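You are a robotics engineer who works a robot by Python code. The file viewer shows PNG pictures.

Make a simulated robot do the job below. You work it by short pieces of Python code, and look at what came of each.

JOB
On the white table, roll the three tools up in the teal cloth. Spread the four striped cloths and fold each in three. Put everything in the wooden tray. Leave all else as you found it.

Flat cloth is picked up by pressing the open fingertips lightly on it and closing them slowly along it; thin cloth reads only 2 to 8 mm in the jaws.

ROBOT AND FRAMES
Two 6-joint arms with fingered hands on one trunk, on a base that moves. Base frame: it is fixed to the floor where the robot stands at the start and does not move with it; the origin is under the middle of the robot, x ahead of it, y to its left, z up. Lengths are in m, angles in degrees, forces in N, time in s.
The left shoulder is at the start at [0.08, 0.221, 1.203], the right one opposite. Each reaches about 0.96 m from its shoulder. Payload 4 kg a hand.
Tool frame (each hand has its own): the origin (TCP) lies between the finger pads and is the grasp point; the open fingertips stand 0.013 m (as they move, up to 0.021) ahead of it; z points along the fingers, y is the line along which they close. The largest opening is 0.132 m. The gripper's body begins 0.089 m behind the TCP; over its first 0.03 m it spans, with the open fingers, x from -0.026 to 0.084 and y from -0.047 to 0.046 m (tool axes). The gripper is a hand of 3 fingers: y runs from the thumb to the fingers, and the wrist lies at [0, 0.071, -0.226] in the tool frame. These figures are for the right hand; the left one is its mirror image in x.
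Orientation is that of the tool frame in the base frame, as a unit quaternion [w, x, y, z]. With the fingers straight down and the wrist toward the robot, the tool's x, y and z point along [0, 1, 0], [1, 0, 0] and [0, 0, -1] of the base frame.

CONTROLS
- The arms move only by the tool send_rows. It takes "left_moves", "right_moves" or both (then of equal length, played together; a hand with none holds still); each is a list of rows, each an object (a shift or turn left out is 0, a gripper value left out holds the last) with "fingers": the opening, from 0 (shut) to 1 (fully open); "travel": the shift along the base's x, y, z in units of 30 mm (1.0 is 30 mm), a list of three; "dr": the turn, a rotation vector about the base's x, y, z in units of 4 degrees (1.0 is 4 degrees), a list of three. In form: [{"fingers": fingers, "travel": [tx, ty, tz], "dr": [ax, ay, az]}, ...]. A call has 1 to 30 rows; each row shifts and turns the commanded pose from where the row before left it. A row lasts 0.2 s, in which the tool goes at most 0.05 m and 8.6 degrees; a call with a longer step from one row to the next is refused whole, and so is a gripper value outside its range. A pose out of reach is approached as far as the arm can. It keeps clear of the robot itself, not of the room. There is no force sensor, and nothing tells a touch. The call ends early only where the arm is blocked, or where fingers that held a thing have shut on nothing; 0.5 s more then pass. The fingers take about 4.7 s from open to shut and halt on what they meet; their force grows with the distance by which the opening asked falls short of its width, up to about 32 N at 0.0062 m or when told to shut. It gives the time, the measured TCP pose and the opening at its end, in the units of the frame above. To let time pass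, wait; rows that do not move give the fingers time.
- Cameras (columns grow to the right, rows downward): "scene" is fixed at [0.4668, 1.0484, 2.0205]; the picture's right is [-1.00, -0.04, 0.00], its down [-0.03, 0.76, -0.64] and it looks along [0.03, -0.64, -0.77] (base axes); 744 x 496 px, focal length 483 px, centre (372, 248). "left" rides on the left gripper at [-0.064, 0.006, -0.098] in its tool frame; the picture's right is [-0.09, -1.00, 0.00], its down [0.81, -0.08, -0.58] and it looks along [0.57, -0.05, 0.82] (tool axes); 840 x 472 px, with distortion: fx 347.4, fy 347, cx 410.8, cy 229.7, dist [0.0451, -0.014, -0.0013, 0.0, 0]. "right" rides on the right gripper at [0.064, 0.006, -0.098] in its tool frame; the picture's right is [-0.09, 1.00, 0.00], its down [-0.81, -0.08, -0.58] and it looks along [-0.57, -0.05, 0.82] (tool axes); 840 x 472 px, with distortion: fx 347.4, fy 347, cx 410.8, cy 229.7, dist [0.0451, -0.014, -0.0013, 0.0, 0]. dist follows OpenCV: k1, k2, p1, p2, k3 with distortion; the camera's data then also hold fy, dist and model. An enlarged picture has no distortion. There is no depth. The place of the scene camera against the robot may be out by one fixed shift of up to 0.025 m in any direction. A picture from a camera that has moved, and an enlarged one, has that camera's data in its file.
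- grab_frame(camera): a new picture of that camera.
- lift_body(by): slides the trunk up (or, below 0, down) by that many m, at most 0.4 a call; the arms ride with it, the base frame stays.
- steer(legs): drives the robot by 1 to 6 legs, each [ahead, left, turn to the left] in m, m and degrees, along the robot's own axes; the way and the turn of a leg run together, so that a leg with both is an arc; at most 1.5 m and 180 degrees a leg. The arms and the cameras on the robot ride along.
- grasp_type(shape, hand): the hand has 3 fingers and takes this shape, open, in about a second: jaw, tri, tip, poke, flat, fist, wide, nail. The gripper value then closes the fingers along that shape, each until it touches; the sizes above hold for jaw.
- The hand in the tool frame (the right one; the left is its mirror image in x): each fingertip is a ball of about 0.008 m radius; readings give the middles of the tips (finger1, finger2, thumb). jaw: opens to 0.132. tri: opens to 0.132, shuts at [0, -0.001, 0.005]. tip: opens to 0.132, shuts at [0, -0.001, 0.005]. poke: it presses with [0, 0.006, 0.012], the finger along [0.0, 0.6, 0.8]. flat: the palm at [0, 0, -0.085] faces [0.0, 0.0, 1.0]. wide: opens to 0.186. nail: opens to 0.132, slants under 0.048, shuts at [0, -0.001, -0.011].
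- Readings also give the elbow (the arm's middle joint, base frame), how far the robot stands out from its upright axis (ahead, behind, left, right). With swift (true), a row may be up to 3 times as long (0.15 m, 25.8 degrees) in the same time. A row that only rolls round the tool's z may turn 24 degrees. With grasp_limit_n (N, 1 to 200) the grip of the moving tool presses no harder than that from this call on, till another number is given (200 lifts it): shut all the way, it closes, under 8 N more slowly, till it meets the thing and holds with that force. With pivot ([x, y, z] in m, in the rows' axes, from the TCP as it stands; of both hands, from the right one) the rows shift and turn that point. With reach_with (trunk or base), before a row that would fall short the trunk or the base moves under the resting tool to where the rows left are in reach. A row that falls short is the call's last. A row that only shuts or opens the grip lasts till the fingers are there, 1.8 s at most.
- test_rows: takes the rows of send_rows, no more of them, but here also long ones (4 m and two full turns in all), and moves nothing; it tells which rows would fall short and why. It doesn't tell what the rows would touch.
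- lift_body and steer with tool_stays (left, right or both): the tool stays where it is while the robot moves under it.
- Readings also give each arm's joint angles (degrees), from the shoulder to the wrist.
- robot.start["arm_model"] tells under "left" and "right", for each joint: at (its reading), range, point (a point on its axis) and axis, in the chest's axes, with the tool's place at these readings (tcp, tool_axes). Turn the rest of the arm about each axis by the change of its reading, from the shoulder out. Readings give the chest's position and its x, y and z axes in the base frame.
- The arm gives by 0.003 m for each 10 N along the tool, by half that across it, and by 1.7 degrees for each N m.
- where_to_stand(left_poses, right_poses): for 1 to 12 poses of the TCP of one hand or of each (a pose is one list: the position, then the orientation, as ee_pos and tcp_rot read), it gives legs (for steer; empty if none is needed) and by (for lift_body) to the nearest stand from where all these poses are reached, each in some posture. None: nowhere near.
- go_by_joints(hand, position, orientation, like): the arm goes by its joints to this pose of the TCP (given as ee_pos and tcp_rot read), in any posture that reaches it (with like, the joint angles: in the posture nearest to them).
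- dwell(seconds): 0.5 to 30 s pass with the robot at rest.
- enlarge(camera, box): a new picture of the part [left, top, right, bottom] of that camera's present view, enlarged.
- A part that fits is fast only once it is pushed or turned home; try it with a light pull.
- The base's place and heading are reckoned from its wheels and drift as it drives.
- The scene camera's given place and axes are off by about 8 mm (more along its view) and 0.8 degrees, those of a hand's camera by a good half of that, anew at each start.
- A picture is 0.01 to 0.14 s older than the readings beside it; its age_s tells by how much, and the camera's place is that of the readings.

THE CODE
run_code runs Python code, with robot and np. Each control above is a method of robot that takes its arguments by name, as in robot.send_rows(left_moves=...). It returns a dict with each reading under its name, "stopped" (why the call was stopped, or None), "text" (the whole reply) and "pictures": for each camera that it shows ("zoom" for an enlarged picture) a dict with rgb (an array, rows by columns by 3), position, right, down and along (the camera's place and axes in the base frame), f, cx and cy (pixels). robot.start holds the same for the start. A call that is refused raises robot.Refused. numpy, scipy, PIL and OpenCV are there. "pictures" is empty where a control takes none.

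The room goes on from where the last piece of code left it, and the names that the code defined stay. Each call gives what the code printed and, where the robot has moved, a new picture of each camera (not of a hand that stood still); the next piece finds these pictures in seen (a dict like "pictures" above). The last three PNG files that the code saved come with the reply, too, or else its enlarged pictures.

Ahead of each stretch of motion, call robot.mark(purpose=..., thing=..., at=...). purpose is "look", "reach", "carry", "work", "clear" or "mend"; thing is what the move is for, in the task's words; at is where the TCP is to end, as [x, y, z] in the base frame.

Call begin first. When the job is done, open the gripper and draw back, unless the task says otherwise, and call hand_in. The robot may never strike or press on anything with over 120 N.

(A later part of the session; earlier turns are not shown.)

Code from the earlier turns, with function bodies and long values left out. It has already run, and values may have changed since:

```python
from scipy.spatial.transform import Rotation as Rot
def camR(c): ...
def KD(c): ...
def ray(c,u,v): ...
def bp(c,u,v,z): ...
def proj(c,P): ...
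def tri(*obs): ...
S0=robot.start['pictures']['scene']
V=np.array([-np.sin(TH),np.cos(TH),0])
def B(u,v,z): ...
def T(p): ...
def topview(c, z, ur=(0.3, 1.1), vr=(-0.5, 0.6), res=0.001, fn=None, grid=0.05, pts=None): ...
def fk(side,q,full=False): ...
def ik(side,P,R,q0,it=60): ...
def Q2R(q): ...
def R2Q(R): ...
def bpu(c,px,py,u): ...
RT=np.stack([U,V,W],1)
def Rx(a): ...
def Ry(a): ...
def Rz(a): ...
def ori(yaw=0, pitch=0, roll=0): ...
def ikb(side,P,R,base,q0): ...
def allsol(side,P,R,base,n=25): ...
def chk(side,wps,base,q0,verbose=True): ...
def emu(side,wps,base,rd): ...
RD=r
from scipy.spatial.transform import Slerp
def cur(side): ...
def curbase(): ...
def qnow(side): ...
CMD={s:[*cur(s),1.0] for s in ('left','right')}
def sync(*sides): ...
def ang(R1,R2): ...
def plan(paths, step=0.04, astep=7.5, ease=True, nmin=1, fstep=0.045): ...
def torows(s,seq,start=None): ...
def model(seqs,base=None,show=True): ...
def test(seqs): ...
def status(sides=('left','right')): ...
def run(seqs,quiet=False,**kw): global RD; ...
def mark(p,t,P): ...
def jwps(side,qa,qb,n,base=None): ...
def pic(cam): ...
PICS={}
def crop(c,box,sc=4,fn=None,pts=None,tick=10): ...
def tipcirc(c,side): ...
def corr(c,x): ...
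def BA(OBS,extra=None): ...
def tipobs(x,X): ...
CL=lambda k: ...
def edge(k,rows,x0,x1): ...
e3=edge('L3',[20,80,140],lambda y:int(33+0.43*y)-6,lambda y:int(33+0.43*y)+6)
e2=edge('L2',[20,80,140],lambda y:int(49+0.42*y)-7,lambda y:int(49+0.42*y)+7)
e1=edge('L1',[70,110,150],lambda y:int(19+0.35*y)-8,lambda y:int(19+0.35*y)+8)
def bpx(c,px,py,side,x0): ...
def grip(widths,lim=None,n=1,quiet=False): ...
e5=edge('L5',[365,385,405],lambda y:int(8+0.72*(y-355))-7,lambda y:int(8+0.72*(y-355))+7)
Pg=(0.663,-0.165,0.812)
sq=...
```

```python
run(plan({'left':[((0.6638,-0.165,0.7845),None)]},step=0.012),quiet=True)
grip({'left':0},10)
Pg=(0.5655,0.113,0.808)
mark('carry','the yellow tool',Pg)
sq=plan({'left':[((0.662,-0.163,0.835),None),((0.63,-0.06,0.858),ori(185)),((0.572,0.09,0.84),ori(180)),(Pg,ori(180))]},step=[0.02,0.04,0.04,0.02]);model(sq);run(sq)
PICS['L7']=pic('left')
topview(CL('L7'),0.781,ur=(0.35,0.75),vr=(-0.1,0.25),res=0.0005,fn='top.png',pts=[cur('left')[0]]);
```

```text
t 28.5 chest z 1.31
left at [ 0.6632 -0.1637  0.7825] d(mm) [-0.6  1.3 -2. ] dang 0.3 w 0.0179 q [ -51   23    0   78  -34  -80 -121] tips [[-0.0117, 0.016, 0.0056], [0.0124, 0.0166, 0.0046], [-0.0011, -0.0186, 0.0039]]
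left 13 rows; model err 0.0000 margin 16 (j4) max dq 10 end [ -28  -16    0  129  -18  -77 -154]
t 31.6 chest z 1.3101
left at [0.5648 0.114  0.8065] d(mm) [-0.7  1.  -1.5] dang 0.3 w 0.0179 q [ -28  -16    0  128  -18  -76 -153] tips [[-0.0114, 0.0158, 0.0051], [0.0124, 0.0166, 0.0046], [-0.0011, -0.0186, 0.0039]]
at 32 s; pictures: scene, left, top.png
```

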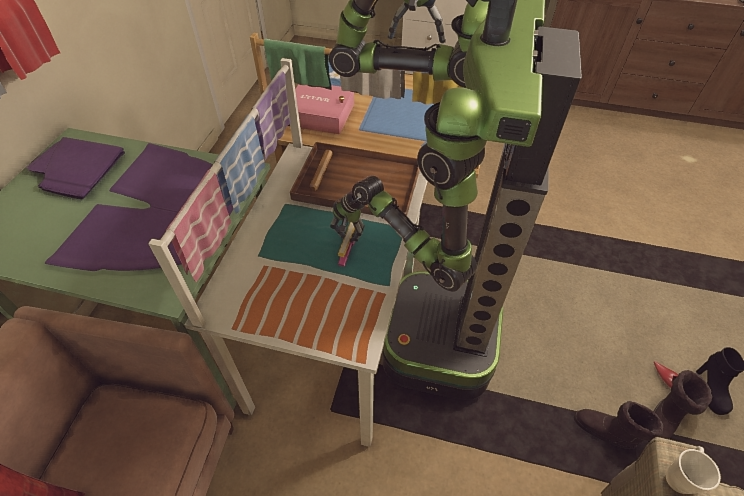

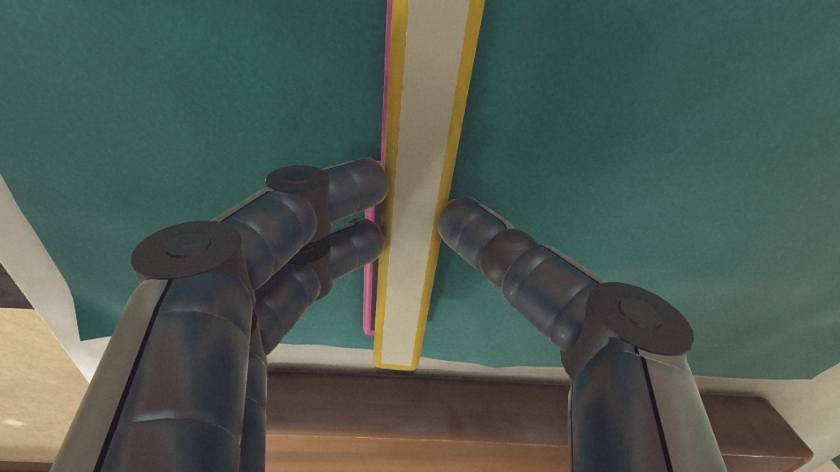

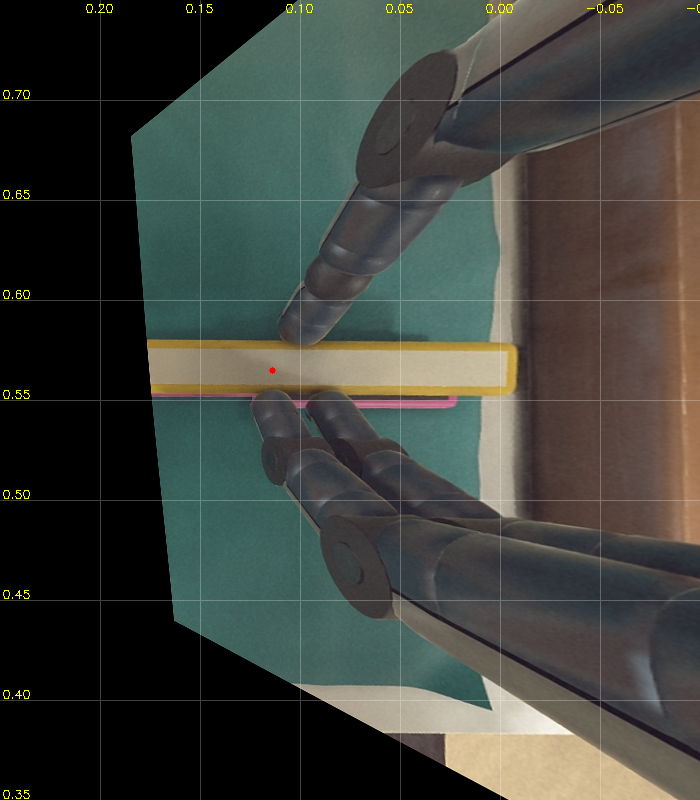

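```python
run(plan({'left':[((0.5655,0.113,0.7945),None)]},step=0.006),quiet=True)
mark('clear','the yellow tool',(0.567,0.11,0.83))
grip({'left':0.032},quiet=True)
Pg=(0.7655,-0.212,0.826)
mark('reach','the wooden roller',Pg)
sq=plan({'left':[((0.566,0.112,0.825),None),((0.63,0.0,0.855),ori(180),0.04),((0.75,-0.18,0.85),ori(181.3),0.05),(Pg,ori(181.3),0.05)]},step=[0.02,0.04,0.04,0.02]);model(sq);run(sq)
PICS['L8']=pic('left')
topview(CL('L8'),0.797,ur=(0.6,0.9),vr=(-0.4,-0.1),res=0.0005,fn='top.png',pts=[cur('left')[0]]);
```

```text
left 14 rows; model err 0.0000 margin 16 (j4) max dq 9 end [ -46   42    0   54  -30  -69 -129]
t 37.2 chest z 1.31
left at [ 0.7646 -0.2113  0.8241] d(mm) [-0.9  0.7 -1.9] dang 0.3 w 0.0493 q [ -47   42    0   54  -31  -69 -128] tips [[-0.0122, 0.0336, 0.0063], [0.0119, 0.0325, 0.005], [-0.0003, -0.0344, 0.0043]]
at 37 s; pictures: scene, left, top.png
```

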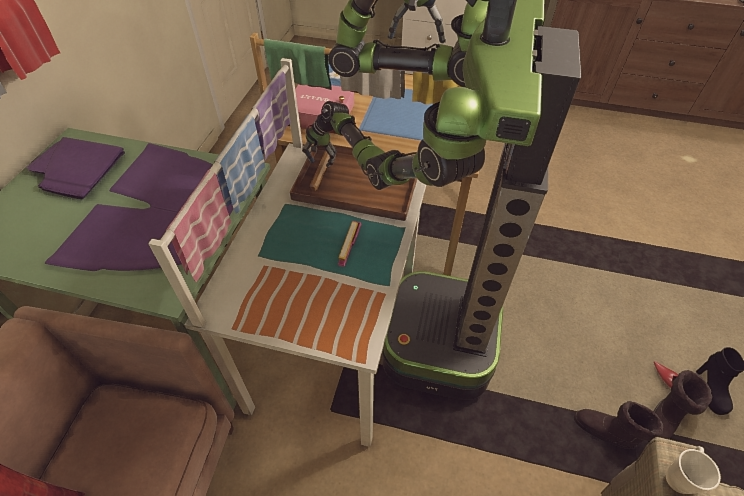

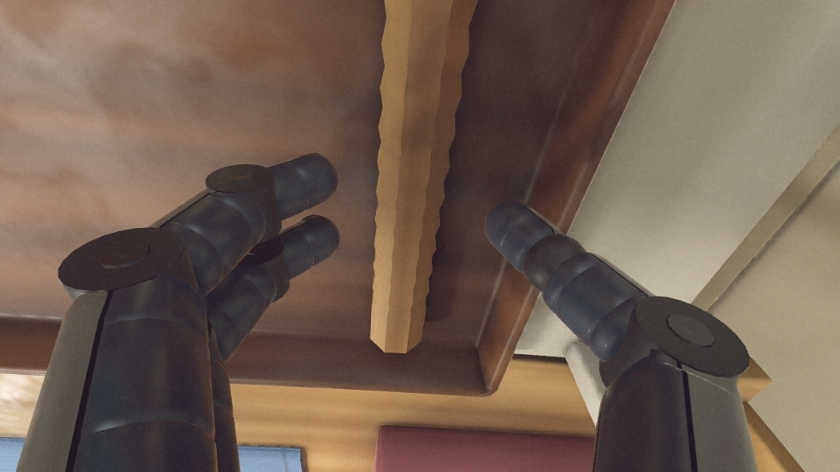

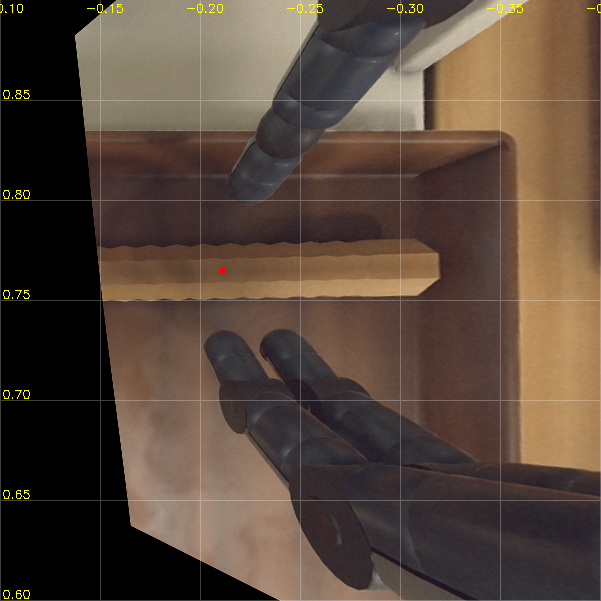

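```python
run(plan({'left':[((0.7655,-0.211,0.792),None)]},step=0.014),quiet=True)
grip({'left':0},10)
Pg=(0.521,0.113,0.80)
mark('carry','the wooden roller',Pg)
sq=plan({'left':[((0.762,-0.208,0.84),None),((0.68,-0.08,0.865),ori(180,8)),((0.535,0.09,0.845),ori(180,18)),(Pg,ori(180,18))]},step=[0.02,0.04,0.04,0.02]);model(sq);run(sq)
PICS['L9']=pic('left')
topview(CL('L9'),0.777,ur=(0.35,0.75),vr=(-0.1,0.25),res=0.0005,fn='top.png',pts=[cur('left')[0]]);
```

```text
t 41.0 chest z 1.31
left at [ 0.7647 -0.2099  0.7904] d(mm) [-0.8  1.1 -1.6] dang 0.3 w 0.0269 q [ -46   42    0   48  -32  -64 -125] tips [[-0.012, 0.0213, 0.0058], [0.0124, 0.0216, 0.0039], [-0.0002, -0.0226, 0.0027]]
left 17 rows; model err 0.0001 margin 9 (j4) max dq 13 end [ -46  -33    0  133  -44  -61 -126]
t 45.0 chest z 1.3101
left at [0.52   0.1136 0.7991] d(mm) [-1.   0.6 -0.9] dang 0.2 w 0.0268 q [ -46  -33    0  132  -45  -60 -125] tips [[-0.012, 0.0213, 0.0058], [0.0124, 0.0216, 0.0039], [-0.0002, -0.0226, 0.0027]]
at 45 s; pictures: scene, left, top.png
```

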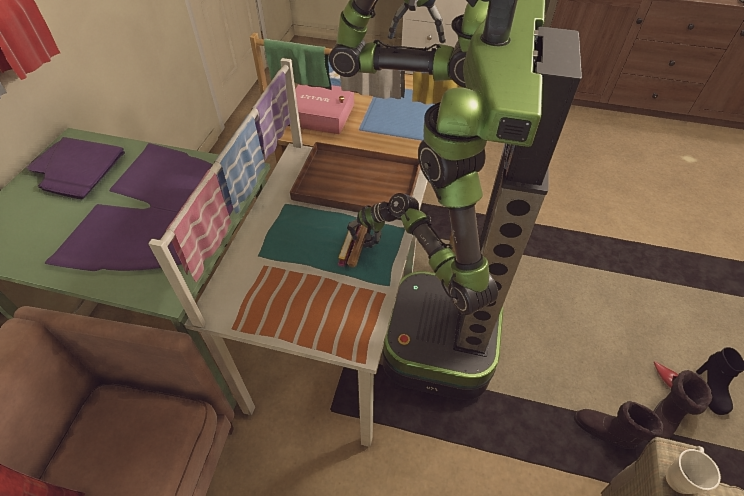

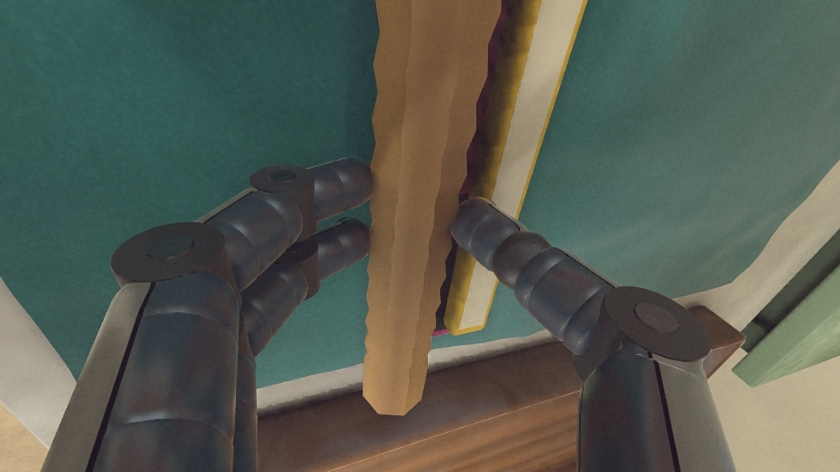

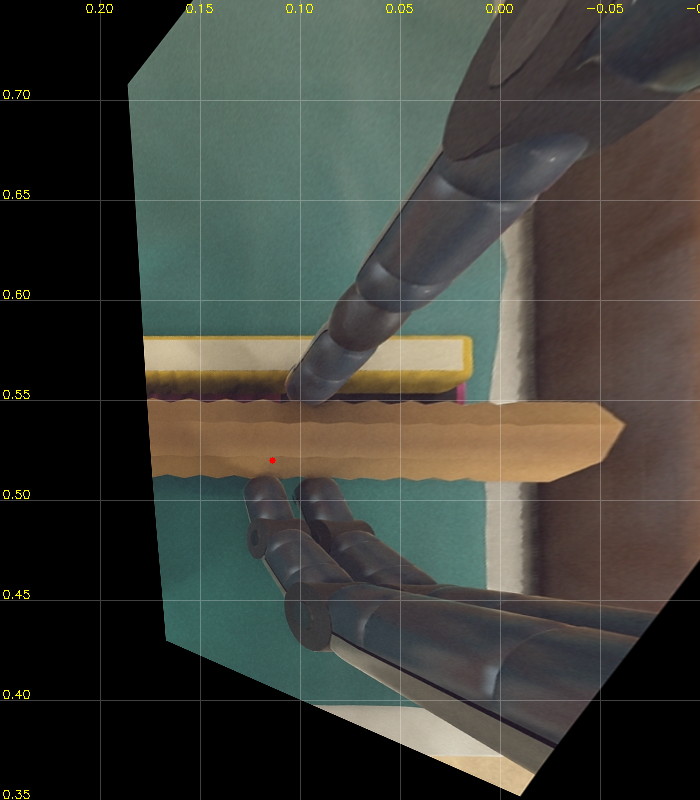

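```python
run(plan({'left':[((0.5225,0.113,0.7852),None)]},step=0.006))
mark('clear','the wooden roller',(0.51,0.115,0.83))
run(plan({'left':[((0.519,0.113,0.7845),None,0.026)]},fstep=1),quiet=True)
run(plan({'left':[((0.5175,0.113,0.784),None,0.038)]},nmin=3),quiet=True)
Pg=(0.425,0.195,0.83)
mark('reach','the near edge of the teal cloth',Pg)
sq=plan({'left':[((0.51,0.115,0.825),ori(180,12),0.042),((0.46,0.17,0.84),ori(186,3),0.04),(Pg,ori(188),0.036)]},step=[0.02,0.03,0.03]);model(sq);run(sq)
PICS['L10']=pic('left')
topview(CL('L10'),0.762,ur=(0.3,0.75),vr=(-0.1,0.3),res=0.0005,fn='top.png',pts=[cur('left')[0]]);
```

```text
t 46.1 chest z 1.3101
left at [0.5218 0.1139 0.7853] d(mm) [-0.7  0.9  0.1] dang 0.2 w 0.0263 q [ -46  -33    0  130  -45  -58 -124] tips [[-0.0121, 0.021, 0.0057], [0.0124, 0.0216, 0.0039], [0.0, -0.0217, 0.0045]]
left 8 rows; model err 0.0120 margin 0 (j4) max dq 6 end [ -29  -44    0  147  -24  -72 -142]
t 51.0 chest z 1.3101
left at [0.4543 0.1749 0.8361] d(mm) [ 29.3 -20.1   6.1] dang 2.8 w 0.0377 q [ -33  -39    0  146  -26  -74 -141] tips [[-0.0118, 0.0268, 0.0067], [0.0121, 0.0271, 0.0048], [-0.0004, -0.028, 0.0041]]
at 51 s; pictures: scene, left, top.png
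```

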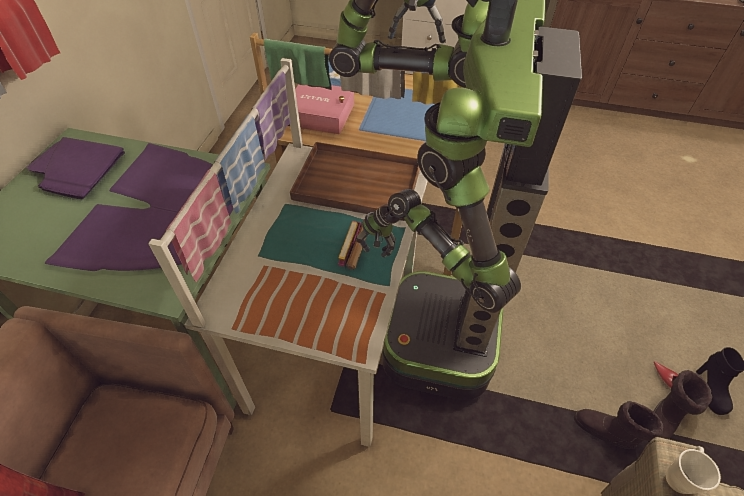

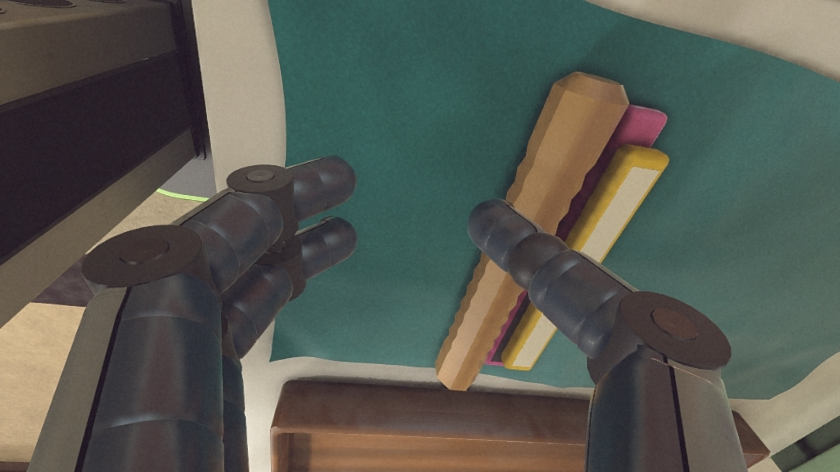

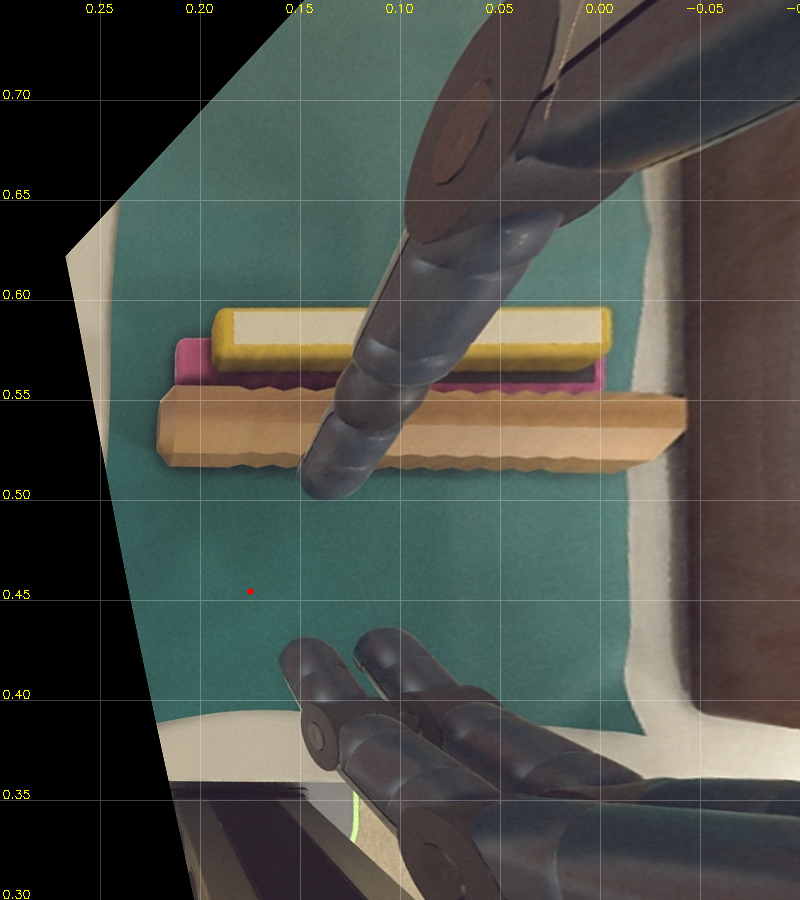

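```python
sync('left')
b=curbase()
for cz in (1.38,1.41):
    base=(b[0],b[1],b[2],cz);print(cz)
    chk('left',[((0.4543,0.1749,0.836),ori(186)),((0.41,0.2,0.80),ori(188)),((0.41,0.2,0.775),ori(188)),((0.45,0.2,0.86),ori(188,-10)),((0.53,0.2,0.87),ori(188,-20)),((0.60,0.2,0.80),ori(188,-30)),((0.55,0.114,0.79),ori(180,30)),((0.53,0.114,0.82),ori(180,-75))],base,qnow('left'))
    chk('right',[((0.43,0.02,0.85),ori(180)),((0.41,0.03,0.775),ori(180)),((0.45,0.03,0.86),ori(180,-10)),((0.60,0.03,0.80),ori(180,-30)),((0.50,-0.08,0.88),ori(180,0))],base,[-70,-20,0,120,-34,-80,-120])
```

```text
1.38
   [0.454 0.175 0.836] [ -30  -39    0  136  -24  -65 -140] err 0.000 elb [0.09 0.34 1.06] wr [0.38 0.17 1.06]
   [0.41 0.2  0.8 ] [ -31  -47    0  132  -29  -56 -131] err 0.000 elb [0.05 0.36 1.09] wr [0.34 0.19 1.03]
   [0.41  0.2   0.775] [ -31  -46    0  128  -30  -53 -129] err 0.000 elb [0.05 0.36 1.09] wr [0.34 0.19 1.  ]
   [0.45 0.2  0.86] [ -17  -33    0  139  -13  -78 -156] err 0.000 elb [0.09 0.29 1.04] wr [0.42 0.19 1.09]
   [0.53 0.2  0.87] [ -10  -13    0  127   -8  -96 -166] err 0.000 elb [0.22 0.24 1.  ] wr [0.54 0.19 1.11]
   [0.6 0.2 0.8] [  -7    2    0   99   -6  -92 -167] err 0.000 elb [0.31 0.23 1.  ] wr [0.65 0.19 1.03]
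   [0.55  0.114 0.79 ] [-48 -32   0 114 -70 -47 -98] err 0.000 elb [0.15 0.36 1.04] wr [0.38 0.11 0.95]
   [0.53  0.114 0.82 ] [ -15   18    0   65    9 -115 -164] err 0.009 elb [0.41 0.2  1.03] wr [0.73 0.11 0.95]
   [0.43 0.02 0.85] [ -67  -20    0  128  -36  -89 -119] err 0.000 elb [ 0.23 -0.29  1.01] wr [0.36 0.02 1.08]
   [0.41  0.03  0.775] [ -72  -21    0  115  -38  -82 -107] err 0.000 elb [ 0.23 -0.3   1.01] wr [0.34 0.03 1.  ]
   [0.45 0.03 0.86] [ -56  -13    0  125  -25  -94 -129] err 0.000 elb [ 0.24 -0.25  1.  ] wr [0.42 0.03 1.09]
   [0.6  0.03 0.8 ] [ -31   11    0   88   -5  -91 -149] err 0.000 elb [ 0.36 -0.15  1.01] wr [0.65 0.03 1.03]
   [ 0.5  -0.08  0.88] [ -37  -25    0  136  -23  -78 -145] err 0.000 elb [ 0.16 -0.28  1.02] wr [ 0.43 -0.08  1.11]
1.41
   [0.454 0.175 0.836] [ -30  -38    0  130  -25  -61 -138] err 0.000 elb [0.09 0.34 1.09] wr [0.38 0.17 1.06]
   [0.41 0.2  0.8 ] [ -31  -46    0  127  -31  -53 -128] err 0.000 elb [0.06 0.36 1.11] wr [0.34 0.19 1.03]
   [0.41  0.2   0.775] [ -31  -44    0  122  -32  -50 -126] err 0.000 elb [0.06 0.36 1.11] wr [0.34 0.19 1.  ]
   [0.45 0.2  0.86] [ -17  -34    0  134  -14  -73 -155] err 0.000 elb [0.09 0.29 1.07] wr [0.42 0.19 1.09]
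   [0.53 0.2  0.87] [ -10  -14    0  123   -8  -90 -165] err 0.000 elb [0.21 0.25 1.03] wr [0.54 0.19 1.11]
   [0.6 0.2 0.8] [  -7    2    0   94   -6  -87 -167] err 0.000 elb [0.31 0.23 1.03] wr [0.65 0.19 1.03]
   [0.55  0.114 0.79 ] [-48 -31   0 108 -74 -46 -92] err 0.000 elb [0.16 0.35 1.06] wr [0.38 0.11 0.95]
   [0.53  0.114 0.82 ] [ -15   19    0   57    9 -110 -165] err 0.000 elb [0.42 0.2  1.06] wr [0.73 0.11 0.95]
   [0.43 0.02 0.85] [ -67  -21    0  123  -36  -85 -116] err 0.000 elb [ 0.22 -0.29  1.04] wr [0.36 0.02 1.08]
   [0.41  0.03  0.775] [ -72  -20    0  110  -38  -79 -104] err 0.000 elb [ 0.23 -0.3   1.04] wr [0.34 0.03 1.  ]
   [0.45 0.03 0.86] [ -56  -14    0  121  -24  -89 -127] err 0.000 elb [ 0.23 -0.25  1.03] wr [0.42 0.03 1.09]
   [0.6  0.03 0.8 ] [ -31   11    0   83   -5  -86 -149] err 0.000 elb [ 0.36 -0.15  1.04] wr [0.65 0.03 1.03]
   [ 0.5  -0.08  0.88] [ -37  -26    0  132  -24  -73 -143] err 0.000 elb [ 0.16 -0.28  1.05] wr [ 0.43 -0.08  1.11]
at 51 s; pictures: none, as the robot has not moved
```

```python
_run=run
def run(seqs,quiet=False,check=True,**kw):
    if check:
        res=model(seqs,show=not quiet)
        assert all(v[0]<0.002 for v in res.values()),('model says out of reach',res)
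    return _run(seqs,quiet=quiet,**kw)
def lift(by,stays=None):
    global RD
    RD=robot.lift_body(by=by,**({'tool_stays':stays} if stays else {}));print('lift',RD['stopped'],RD['chest position']);status();sync()
def gbj(side,P,R,like):
    global RD
    RD=robot.go_by_joints(hand=side,position=[float(x) for x in B(*P)],orientation=R2Q(RT@R),like=[float(x) for x in like]);CMD[side][0]=np.array(P,float);CMD[side][1]=R;print(RD['stopped'],RD['time_s']);status([side])
Pg=(0.43,0.01,0.87)
mark('reach','the near edge of the teal cloth',Pg)
lift(0.10,'left')
try:
    gbj('right',Pg,ori(180),[-67,-21,0,123,-36,-85,-116])
except robot.Refused as e: print('refused',e)
```

```text
lift None [0.1846, -0.0207, 1.4095]
left at [0.4541 0.1748 0.8359] d(mm) [-0.2 -0.  -0.2] dang 0.0 w 0.0387 q [ -33  -40    0  130  -30  -59 -132] tips [[-0.0121, 0.0269, 0.0047], [0.0121, 0.0271, 0.0048], [-0.0004, -0.028, 0.0041]]
right at [ 0.4326 -0.2135  1.4573] d(mm) [-0.1  0.5 99.8] dang 0.0 w 0.132 q [  2  78   0 132   2 110  -1] tips [[0.0117, 0.0739, 0.0048], [-0.0124, 0.0747, 0.0047], [-0.0003, -0.0748, 0.0046]]
stopped (right hand): the arm was blocked; the commanded pose is now the measured one 59.4
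right at [0.5563 0.08   1.0387] d(mm) [126.3  70.  168.7] dang 106.4 w 0.132 q [-51 -30   0 133 -40 -55 -21] tips [[0.0117, 0.0739, 0.0048], [-0.0124, 0.0747, 0.0047], [-0.0003, -0.0748, 0.0046]]
at 59 s; pictures: scene, right, left
```

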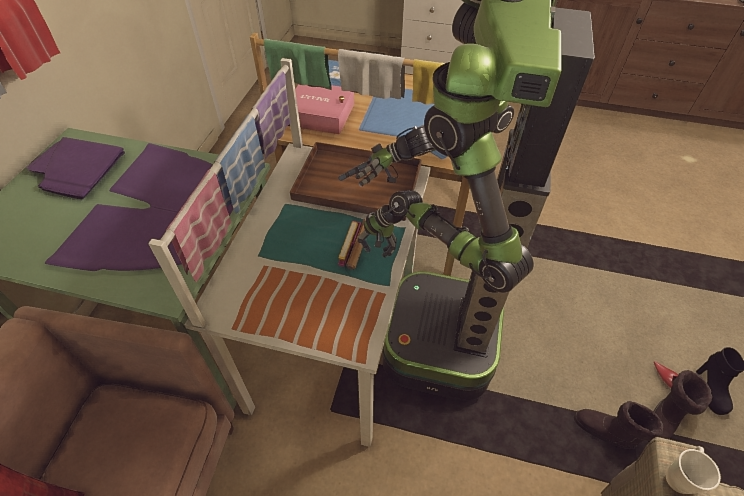

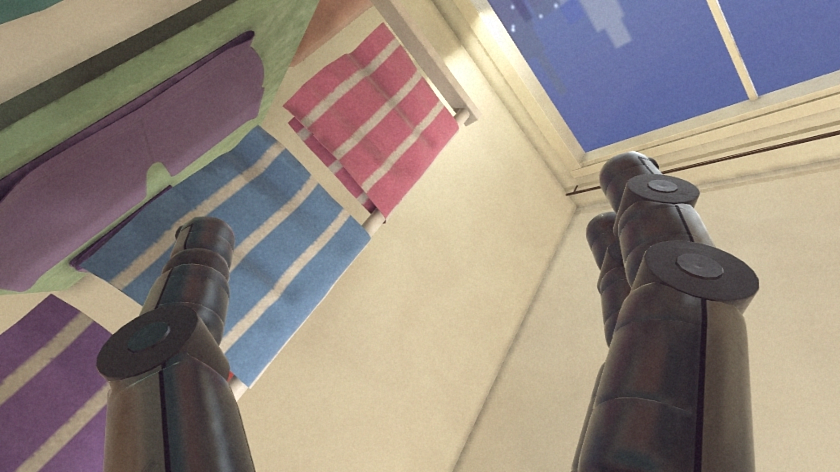

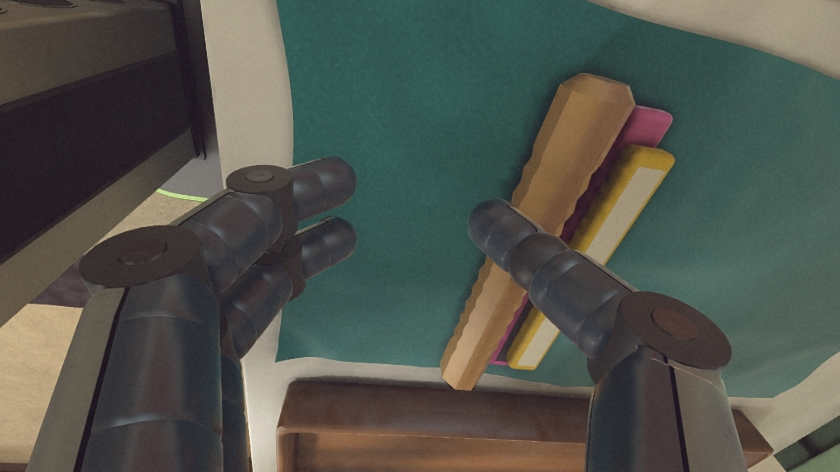

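```python
print(RD['text']);sync()
PICS['R1']=pic('right');PICS['L11']=pic('left')
b=curbase()
for s in ('left','right'):
    p,r,pts,ax=fk(s,qnow(s),True);print(s,np.round((Rz(b[2])@pts.T).T+[b[0],b[1],b[3]],3),cur(s))
print(T(PICS['R1']['position']))
robot.enlarge(camera='scene',box=[320,90,540,300]);
```

```text
time_s: 59.4
left_ee_pos: [0.4767, 0.082, 0.837]
left_tcp_rot: [0.015, -0.673, 0.739, -0.017]
left_width: 0.0387
left_shape: jaw
left_fingertips: [[-0.0121, 0.0269, 0.0047], [0.0121, 0.0271, 0.0048], [-0.0004, -0.028, 0.0041]]
left_joint angles: [-33.2, -39.2, 0.0, 129.5, -29.9, -58.9, -132.1]
left_elbow: [0.157, 0.33, 1.088]
right_ee_pos: [0.5611, -0.0325, 1.0387]
right_tcp_rot: [0.521, -0.026, 0.752, 0.402]
right_width: 0.132
right_shape: jaw
right_fingertips: [[0.0117, 0.0739, 0.0048], [-0.0124, 0.0747, 0.0047], [-0.0003, -0.0748, 0.0046]]
right_joint angles: [-51.4, -29.7, 0.0, 133.4, -39.6, -55.0, -21.1]
right_elbow: [0.098, -0.347, 1.058]
trunk travel left (down, up): [-0.655, 0.185]
robot x, y, heading: [0.1816, -0.0159, -11.8]
stands out: [0.44, 0.29, 0.41, 0.42]
chest position: [0.1768, -0.0152, 1.4092]
chest axes: [[0.9795, -0.2012, 0.0038], [0.2012, 0.9796, -0.0004], [-0.0036, 0.0011, 1.0]]
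stopped (right hand): the arm was blocked; the commanded pose is now the measured one
left [[0.253 0.24  1.507]
 [0.254 0.24  1.404]
 [0.195 0.279 1.316]
 [0.081 0.354 1.089]
 [0.173 0.294 1.051]
 [0.367 0.166 1.053]
 [0.414 0.172 1.001]] (array([0.4508, 0.1754, 0.837 ]), array([[ 0.1071, -0.9932,  0.0452],
       [-0.9943, -0.107 ,  0.0041],
       [ 0.0007, -0.0453, -0.999 ]]))
right [[ 0.253 -0.201  1.507]
 [ 0.253 -0.202  1.403]
 [ 0.218 -0.245  1.305]
 [ 0.158 -0.32   1.058]
 [ 0.23  -0.231  1.048]
 [ 0.371 -0.054  1.103]
 [ 0.431 -0.039  1.07 ]] (array([0.5563, 0.08  , 1.0387]), array([[-0.522 , -0.5838,  0.6219],
       [ 0.2817,  0.5703,  0.7717],
       [-0.8051,  0.578 , -0.1332]]))
[0.4591 0.0267 1.0035]
at 59 s; pictures: 067_zoom.png
```

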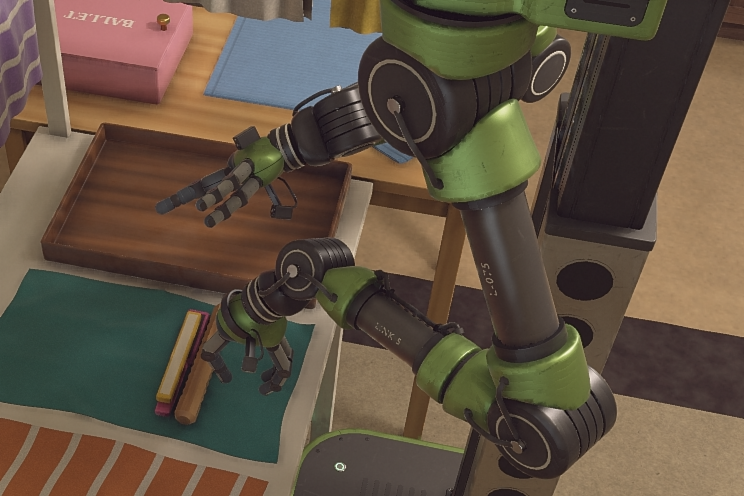

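```python
RD=robot.dwell(seconds=0.5)
print(RD['chest position'],RD['chest axes'],RD['robot x, y, heading']);status();sync()
PICS['R1']=pic('right');PICS['L11']=pic('left')
topview(CL('L11'),0.762,ur=(0.3,0.75),vr=(-0.1,0.3),res=0.0005,fn='top.png',pts=[cur('left')[0]]);
```

```text
[0.178, -0.0158, 1.4092] [[0.9796, -0.2011, 0.0029], [0.2011, 0.9796, -0.0001], [-0.0028, 0.0007, 1.0]] [0.1817, -0.0159, -11.8]
left at [0.4511 0.1754 0.8374] d(mm) [ 0.3 -0.   0.4] dang 0.1 w 0.0387 q [ -33  -39    0  130  -30  -59 -132] tips [[-0.0121, 0.0269, 0.0047], [0.0121, 0.0271, 0.0048], [-0.0004, -0.028, 0.0041]]
right at [0.558  0.0794 1.0391] d(mm) [ 1.6 -0.6  0.4] dang 0.2 w 0.132 q [-51 -30   0 133 -40 -55 -21] tips [[0.0117, 0.0739, 0.0048], [-0.0124, 0.0747, 0.0047], [-0.0003, -0.0748, 0.0046]]
at 60 s; pictures: scene, top.png
```

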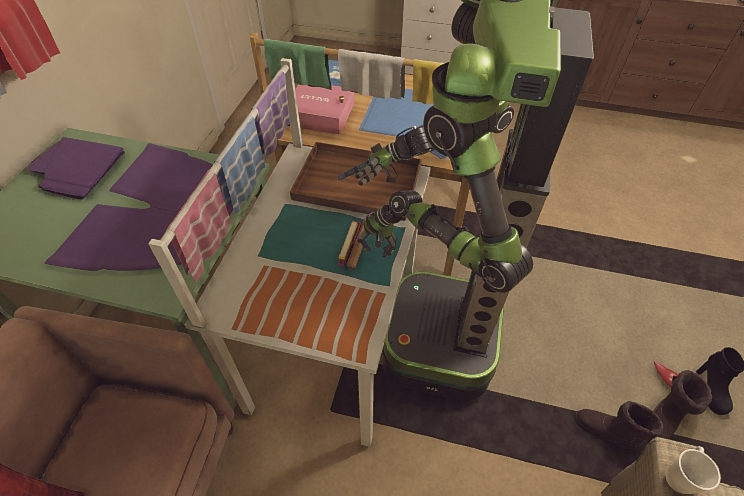

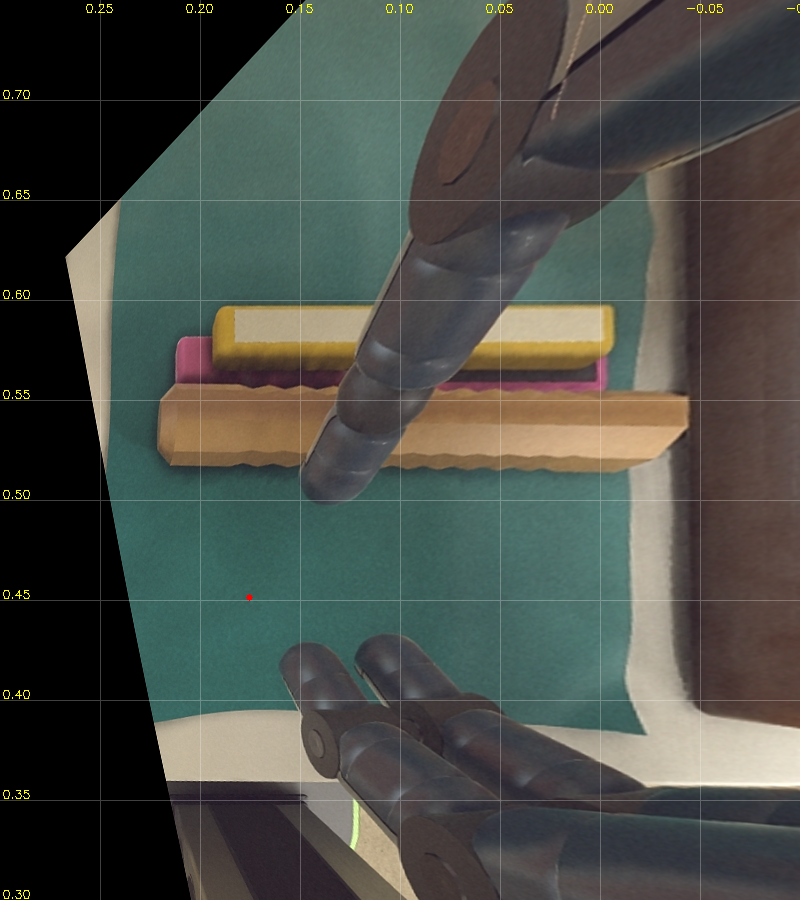

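```python
ZT=0.761
def spheres(side,q,base,f):
    p,R,pts,ax=fk(side,q,True);sx=1 if side=='right' else -1;S=[]
    for t in np.linspace(0,1,6): S.append((*(pts[3]+(pts[5]-pts[3])*t),0.06 if t in(0,1) else 0.05))
    for t in (0.3,0.6): S.append((*(pts[1]+(pts[3]-pts[1])*t),0.06))
    S.append((*pts[6],0.042));h=f*0.066+0.008
    for x,r in [((0,0,-0.125),0.04),((0,0.028,-0.1),0.024),((0,-0.028,-0.1),0.024),((sx*0.068,0.006,-0.108),0.024),((0.012,h,0.005),0.008),((-0.012,h,0.005),0.008),((0,-h,0.004),0.008),((0.012,0.042+0.3*(h-0.008),-0.052),0.012),((-0.012,0.042+0.3*(h-0.008),-0.052),0.012),((0,-0.045-0.3*(h-0.008),-0.051),0.012)]:
        S.append((*(p+R@np.array(x)),r))
    S=np.array(S);S[:,:3]=S[:,:3]@Rz(base[2]).T+[base[0],base[1],base[3]];return S
NAMES=['elbow','fa1','fa2','fa3','fa4','wrist','ua1','ua2','j7','palm','palmF','palmT','cam','f1','f2','th','k1','k2','kt']
BOX={'table':((0.355,-0.36,0.7),(0.955,0.545,ZT)),'rail':((0.895,-0.36,0.89),(0.945,0.545,1.125)),'postL':((0.895,0.51,0.76),(0.945,0.55,1.14)),'postR':((0.895,-0.36,0.76),(0.945,-0.32,1.14)),
 'trayL':((0.39,-0.05,0.76),(0.835,-0.04,0.803)),'trayR':((0.39,-0.352,0.76),(0.835,-0.342,0.803)),'trayN':((0.39,-0.352,0.76),(0.40,-0.04,0.803)),'trayF':((0.825,-0.352,0.76),(0.835,-0.04,0.803))}
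def clear(seqs,base=None,q0=None):
    base=base or curbase();q={s:np.array((q0 or {}).get(s,qnow(s))) for s in ('left','right')};N=len(next(iter(seqs.values())));best={}
    def up(k,d,w):
        if k not in best or d<best[k][0]: best[k]=(round(float(d),3),w)
    for i in range(N):
        S={}
        for s in q:
            f=CMD[s][2]
            if s in seqs: P,R,f=seqs[s][i];q[s],e=ikb(s,P,R,base,q[s])
            S[s]=spheres(s,q[s],base,f)
            if s in seqs:
                for k,(lo,hi) in BOX.items():
                    d=np.linalg.norm(S[s][:,:3]-np.clip(S[s][:,:3],lo,hi),axis=1)-S[s][:,3]
                    if k=='table': d[13:16]=9
                    up(k,d.min(),f'{s[0]}.{NAMES[d.argmin()]}@{i}')
        D=np.linalg.norm(S['left'][:,None,:3]-S['right'][None,:,:3],axis=2)-S['left'][:,None,3]-S['right'][None,:,3]
        a,b_=np.unravel_index(D.argmin(),D.shape);up('arms',D.min(),f'{NAMES[a]}-{NAMES[b_]}@{i}')
    print('clear',{k:v for k,v in best.items() if v[0]<0.05 or k=='arms'});return q
Pg=(0.43,0.0,0.87)
qg,e=ikb('right',Pg,ori(180),curbase(),[-60,-22,0,125,-34,-85,-120]);print(qg)
w=jwps('right',qnow('right'),qg,5)
for P,R in w: print(P,R[:,2])
w=[(P+[0,-0.03*np.sin(np.pi*(i+1)/5),0],R,0.132-(0.132-0.05)*(i+1)/5) for i,(P,R) in enumerate(w)]
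sq=plan({'right':w});test(sq);clear(sq);
```

```text
[ -62.7436  -23.2465    0.      128.1922  -34.8578  -85.0633 -120.5579]
[0.5324 0.0861 0.9869] [ 0.4992  0.7746 -0.3884]
[0.5064 0.0798 0.9434] [ 0.3597  0.6857 -0.6328]
[0.4788 0.0614 0.9074] [ 0.217   0.5129 -0.8306]
[0.4523 0.0335 0.8823] [ 0.0903  0.2749 -0.9572]
[ 0.43 -0.    0.87] [-0.  0. -1.]
right 16 rows; model err 0.0000 margin 13 (j4) max dq 7 end [ -63  -23    0  128  -35  -85 -121]
every row is in reach
clear {'arms': (0.033, 'palm-f1@4')}
at 60 s; pictures: scene
```

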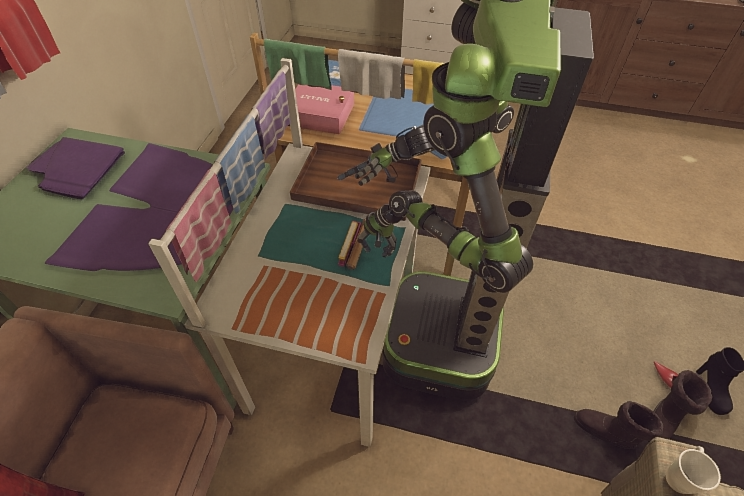

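```python
w=jwps('right',qnow('right'),qg,5)
w=[(P+[0,o,0],R,0.132-(0.132-0.04)*(i+1)/5) for i,((P,R),o) in enumerate(zip(w,[-0.05,-0.065,-0.055,-0.025,0.02]))]
w[-1]=((0.425,0.02,0.85),ori(180),0.04)
p0,R0_=cur('left');wl=[(p0+(np.array([0.42,0.2,0.825])-p0)*(i+1)/5,Slerp([0,1],Rot.from_matrix([R0_,ori(188)]))((i+1)/5).as_matrix(),0.036) for i in range(5)]
sq=plan({'right':w,'left':wl});test(sq);clear(sq)
mark('reach','the near edge of the teal cloth',(0.425,0.02,0.85));run(sq)
PICS['R2']=pic('right');PICS['L12']=pic('left')
crop(PICS['R2'],(280,140,560,320),4,'a.png',tipcirc(PICS['R2'],'right'));
topview(PICS['R2'],0.762,ur=(0.3,0.75),vr=(-0.1,0.3),res=0.0005,fn='top.png',pts=[cur('left')[0]]);
```

```text
right 17 rows; model err 0.0000 margin 11 (j4) max dq 9 end [ -66  -21    0  123  -36  -85 -116]
left 17 rows; model err 0.0000 margin 16 (j4) max dq 2 end [ -28  -44    0  131  -27  -56 -135]
every row is in reach
clear {'arms': (0.052, 'wrist-wrist@16')}
right 17 rows; model err 0.0000 margin 11 (j4) max dq 9 end [ -66  -21    0  123  -36  -85 -116]
left 17 rows; model err 0.0000 margin 16 (j4) max dq 2 end [ -28  -44    0  131  -27  -56 -135]
STOPPED stopped in row 14 (right hand): the arm was blocked; the commanded pose is now the measured one
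right at [0.4659 0.0029 0.8948] d(mm) [ 40.9 -17.1  44.8] dang 35.3 w 0.0567 q [-52 -32   0 133 -34 -68 -92] tips [[0.0117, 0.0369, 0.0065], [-0.0118, 0.0369, 0.0061], [-0.0006, -0.0366, 0.0035]]
left at [0.4287 0.1907 0.828 ] d(mm) [ 8.7 -9.3  3. ] dang 1.0 w 0.0348 q [ -31  -42    0  130  -29  -57 -132] tips [[-0.0123, 0.0262, 0.0055], [0.0122, 0.025, 0.006], [0.0, -0.0267, 0.0039]]
Traceback (most recent call last):
  File "code31", line 7, in <module>
    mark('reach','the near edge of the teal cloth',(0.425,0.02,0.85));run(sq)
                                                                      ~~~^^^^
  File "code27", line 7, in run
    return _run(seqs,quiet=quiet,**kw)
  File "code10", line 68, in run
    print('STOPPED',r['stopped']);status(seqs.keys());sync(*seqs.keys());raise RuntimeError('stopped')
                                                                         ^^^^^^^^^^^^^^^^^^^^^^^^^^^^^
RuntimeError: stopped
at 63 s; pictures: scene, right, left
```

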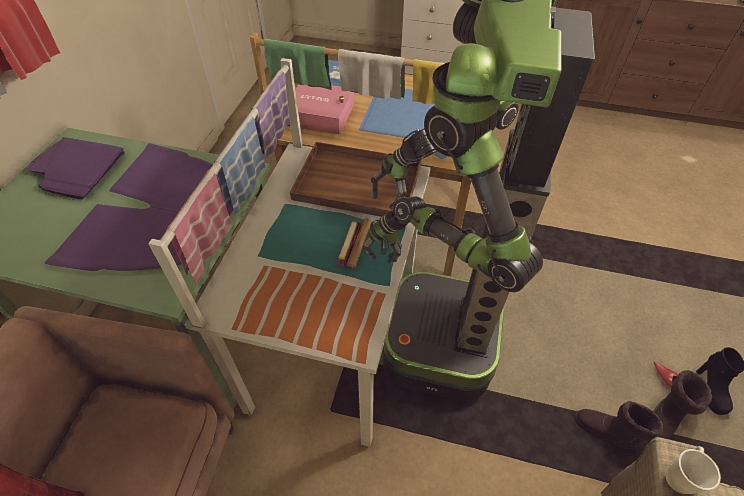

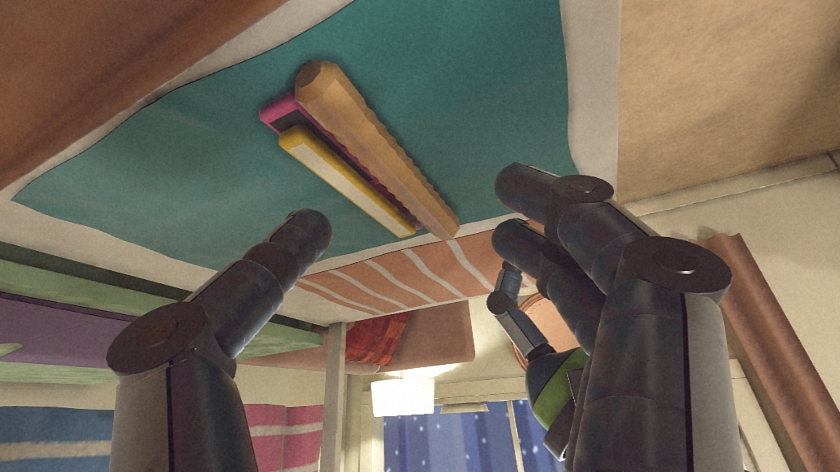

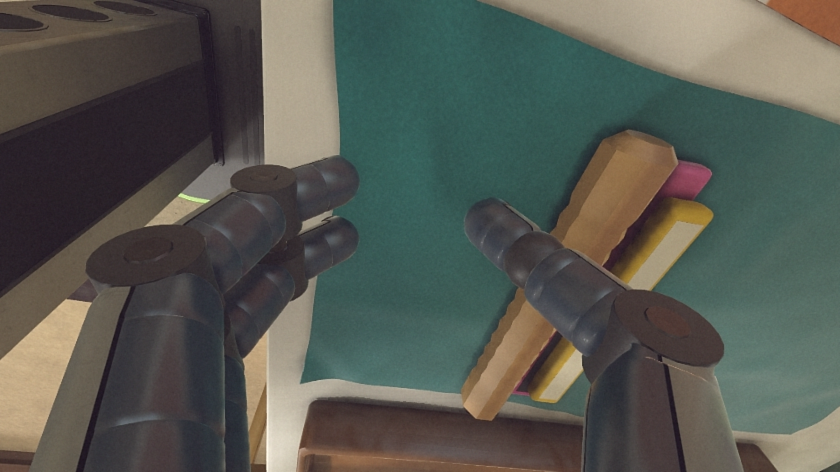

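```python
print(RD['text'])
q=np.array([-51.4,-29.7,0,133.4,-39.6,-55,-21.1])
for i,(P,R,f) in enumerate(sq['right']):
    q,e=ikb('right',P,R,curbase(),q);p,r,pts,ax=fk('right',q,True);b=curbase();print(i+1,P,np.round(q).astype(int),'elb',np.round(pts[3]+[b[0],b[1],b[3]],3),'wr',np.round(pts[5]+[b[0],b[1],b[3]],3))
PICS['R2']=pic('right');PICS['L12']=pic('left')
for d in (0.05,0.08,0.11,0.14):
    print(d,robot.test_rows(left_moves=[{'travel':list(-V*d/0.03)}])['text'].split('\n')[0])
robot.enlarge(camera='scene',box=[350,70,560,240])
e=B(0.17+0.028,-0.32-0.02,1.06);pp=proj(S0,e)[0];print(pp)
crop(S0,(400,20,560,190),5,'a.png',[(*pp,20)]);
```

```text
time_s: 63.0
left_ee_pos: [0.4581, 0.1014, 0.828]
left_tcp_rot: [0.005, -0.681, 0.732, -0.005]
left_width: 0.0348
left_shape: jaw
left_fingertips: [[-0.0123, 0.0262, 0.0055], [0.0122, 0.025, 0.006], [0.0, -0.0267, 0.0039]]
left_joint angles: [-30.8, -42.5, 0.0, 129.6, -28.9, -56.9, -132.1]
left_elbow: [0.139, 0.336, 1.101]
right_ee_pos: [0.4571, -0.09, 0.8948]
right_tcp_rot: [0.205, -0.453, 0.861, 0.112]
right_width: 0.0567
right_shape: jaw
right_fingertips: [[0.0117, 0.0369, 0.0065], [-0.0118, 0.0369, 0.0061], [-0.0006, -0.0366, 0.0035]]
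right_joint angles: [-52.2, -32.5, 0.0, 132.6, -34.2, -68.2, -91.5]
right_elbow: [0.084, -0.358, 1.066]
left joints allow a turn about the tool's z of: [20.0, -80.0]
right joints allow a turn about the tool's z of: [70.0, -40.0]
trunk travel left (down, up): [-0.656, 0.184]
robot x, y, heading: [0.182, -0.0182, -11.8]
stands out: [0.35, 0.29, 0.41, 0.43]
chest position: [0.1751, -0.015, 1.4094]
chest axes: [[0.9786, -0.2056, 0.0042], [0.2056, 0.9786, 0.0], [-0.0041, 0.0009, 1.0]]
stopped in row 14 (right hand): the arm was blocked; the commanded pose is now the measured one
1 [0.554  0.0711 1.0304] [-48 -30   0 134 -36 -54 -28] elb [ 0.15  -0.317  1.059] wr [ 0.376 -0.062  1.108]
2 [0.5461 0.0559 1.0135] [-45 -32   0 135 -34 -52 -37] elb [ 0.135 -0.32   1.066] wr [ 0.375 -0.077  1.105]
3 [0.5381 0.0432 0.9975] [-43 -34   0 135 -32 -52 -45] elb [ 0.123 -0.322  1.07 ] wr [ 0.374 -0.088  1.102]
4 [0.53   0.0334 0.9825] [-42 -35   0 136 -30 -52 -53] elb [ 0.116 -0.322  1.073] wr [ 0.372 -0.095  1.101]
5 [0.522  0.0255 0.9683] [-41 -35   0 136 -29 -52 -61] elb [ 0.111 -0.322  1.075] wr [ 0.372 -0.099  1.1  ]
6 [0.5139 0.019  0.9548] [-41 -35   0 136 -29 -54 -67] elb [ 0.111 -0.322  1.076] wr [ 0.371 -0.1    1.1  ]
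7 [0.5056 0.0144 0.9422] [-41 -35   0 136 -29 -56 -73] elb [ 0.113 -0.324  1.075] wr [ 0.37  -0.097  1.1  ]
8 [0.497  0.0107 0.9301] [-43 -35   0 135 -29 -58 -79] elb [ 0.118 -0.325  1.074] wr [ 0.37  -0.093  1.099]
9 [0.4883 0.0077 0.9186] [-44 -34   0 135 -30 -61 -84] elb [ 0.124 -0.327  1.072] wr [ 0.369 -0.087  1.099]
10 [0.4797 0.0064 0.9083] [-47 -33   0 134 -31 -64 -88] elb [ 0.134 -0.328  1.068] wr [ 0.368 -0.077  1.098]
11 [0.4713 0.0066 0.8999] [-50 -32   0 134 -32 -67 -93] elb [ 0.146 -0.327  1.064] wr [ 0.367 -0.066  1.099]
12 [0.4631 0.0072 0.8925] [-52 -30   0 133 -33 -71 -98] elb [ 0.158 -0.324  1.06 ] wr [ 0.366 -0.054  1.099]
13 [0.4549 0.0082 0.8849] [ -55  -28    0  132  -34  -74 -102] elb [ 0.17  -0.32   1.055] wr [ 0.365 -0.039  1.098]
14 [0.4464 0.0098 0.8759] [ -58  -26    0  130  -34  -77 -107] elb [ 0.182 -0.314  1.051] wr [ 0.363 -0.025  1.094]
15 [0.4379 0.013  0.8661] [ -61  -24    0  128  -35  -80 -111] elb [ 0.194 -0.306  1.046] wr [ 0.36  -0.008  1.088]
16 [0.4293 0.0175 0.8555] [ -64  -22    0  125  -35  -83 -115] elb [ 0.206 -0.296  1.041] wr [0.357 0.011 1.08 ]
17 [0.425 0.02  0.85 ] [ -65  -21    0  123  -36  -84 -117] elb [ 0.212 -0.29   1.039] wr [0.354 0.021 1.076]
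0.05 every row is in reach
0.08 every row is in reach
0.11 every row is in reach
0.14 every row is in reach
[490.7482 113.4562]
at 63 s; pictures: scene, a.png
```

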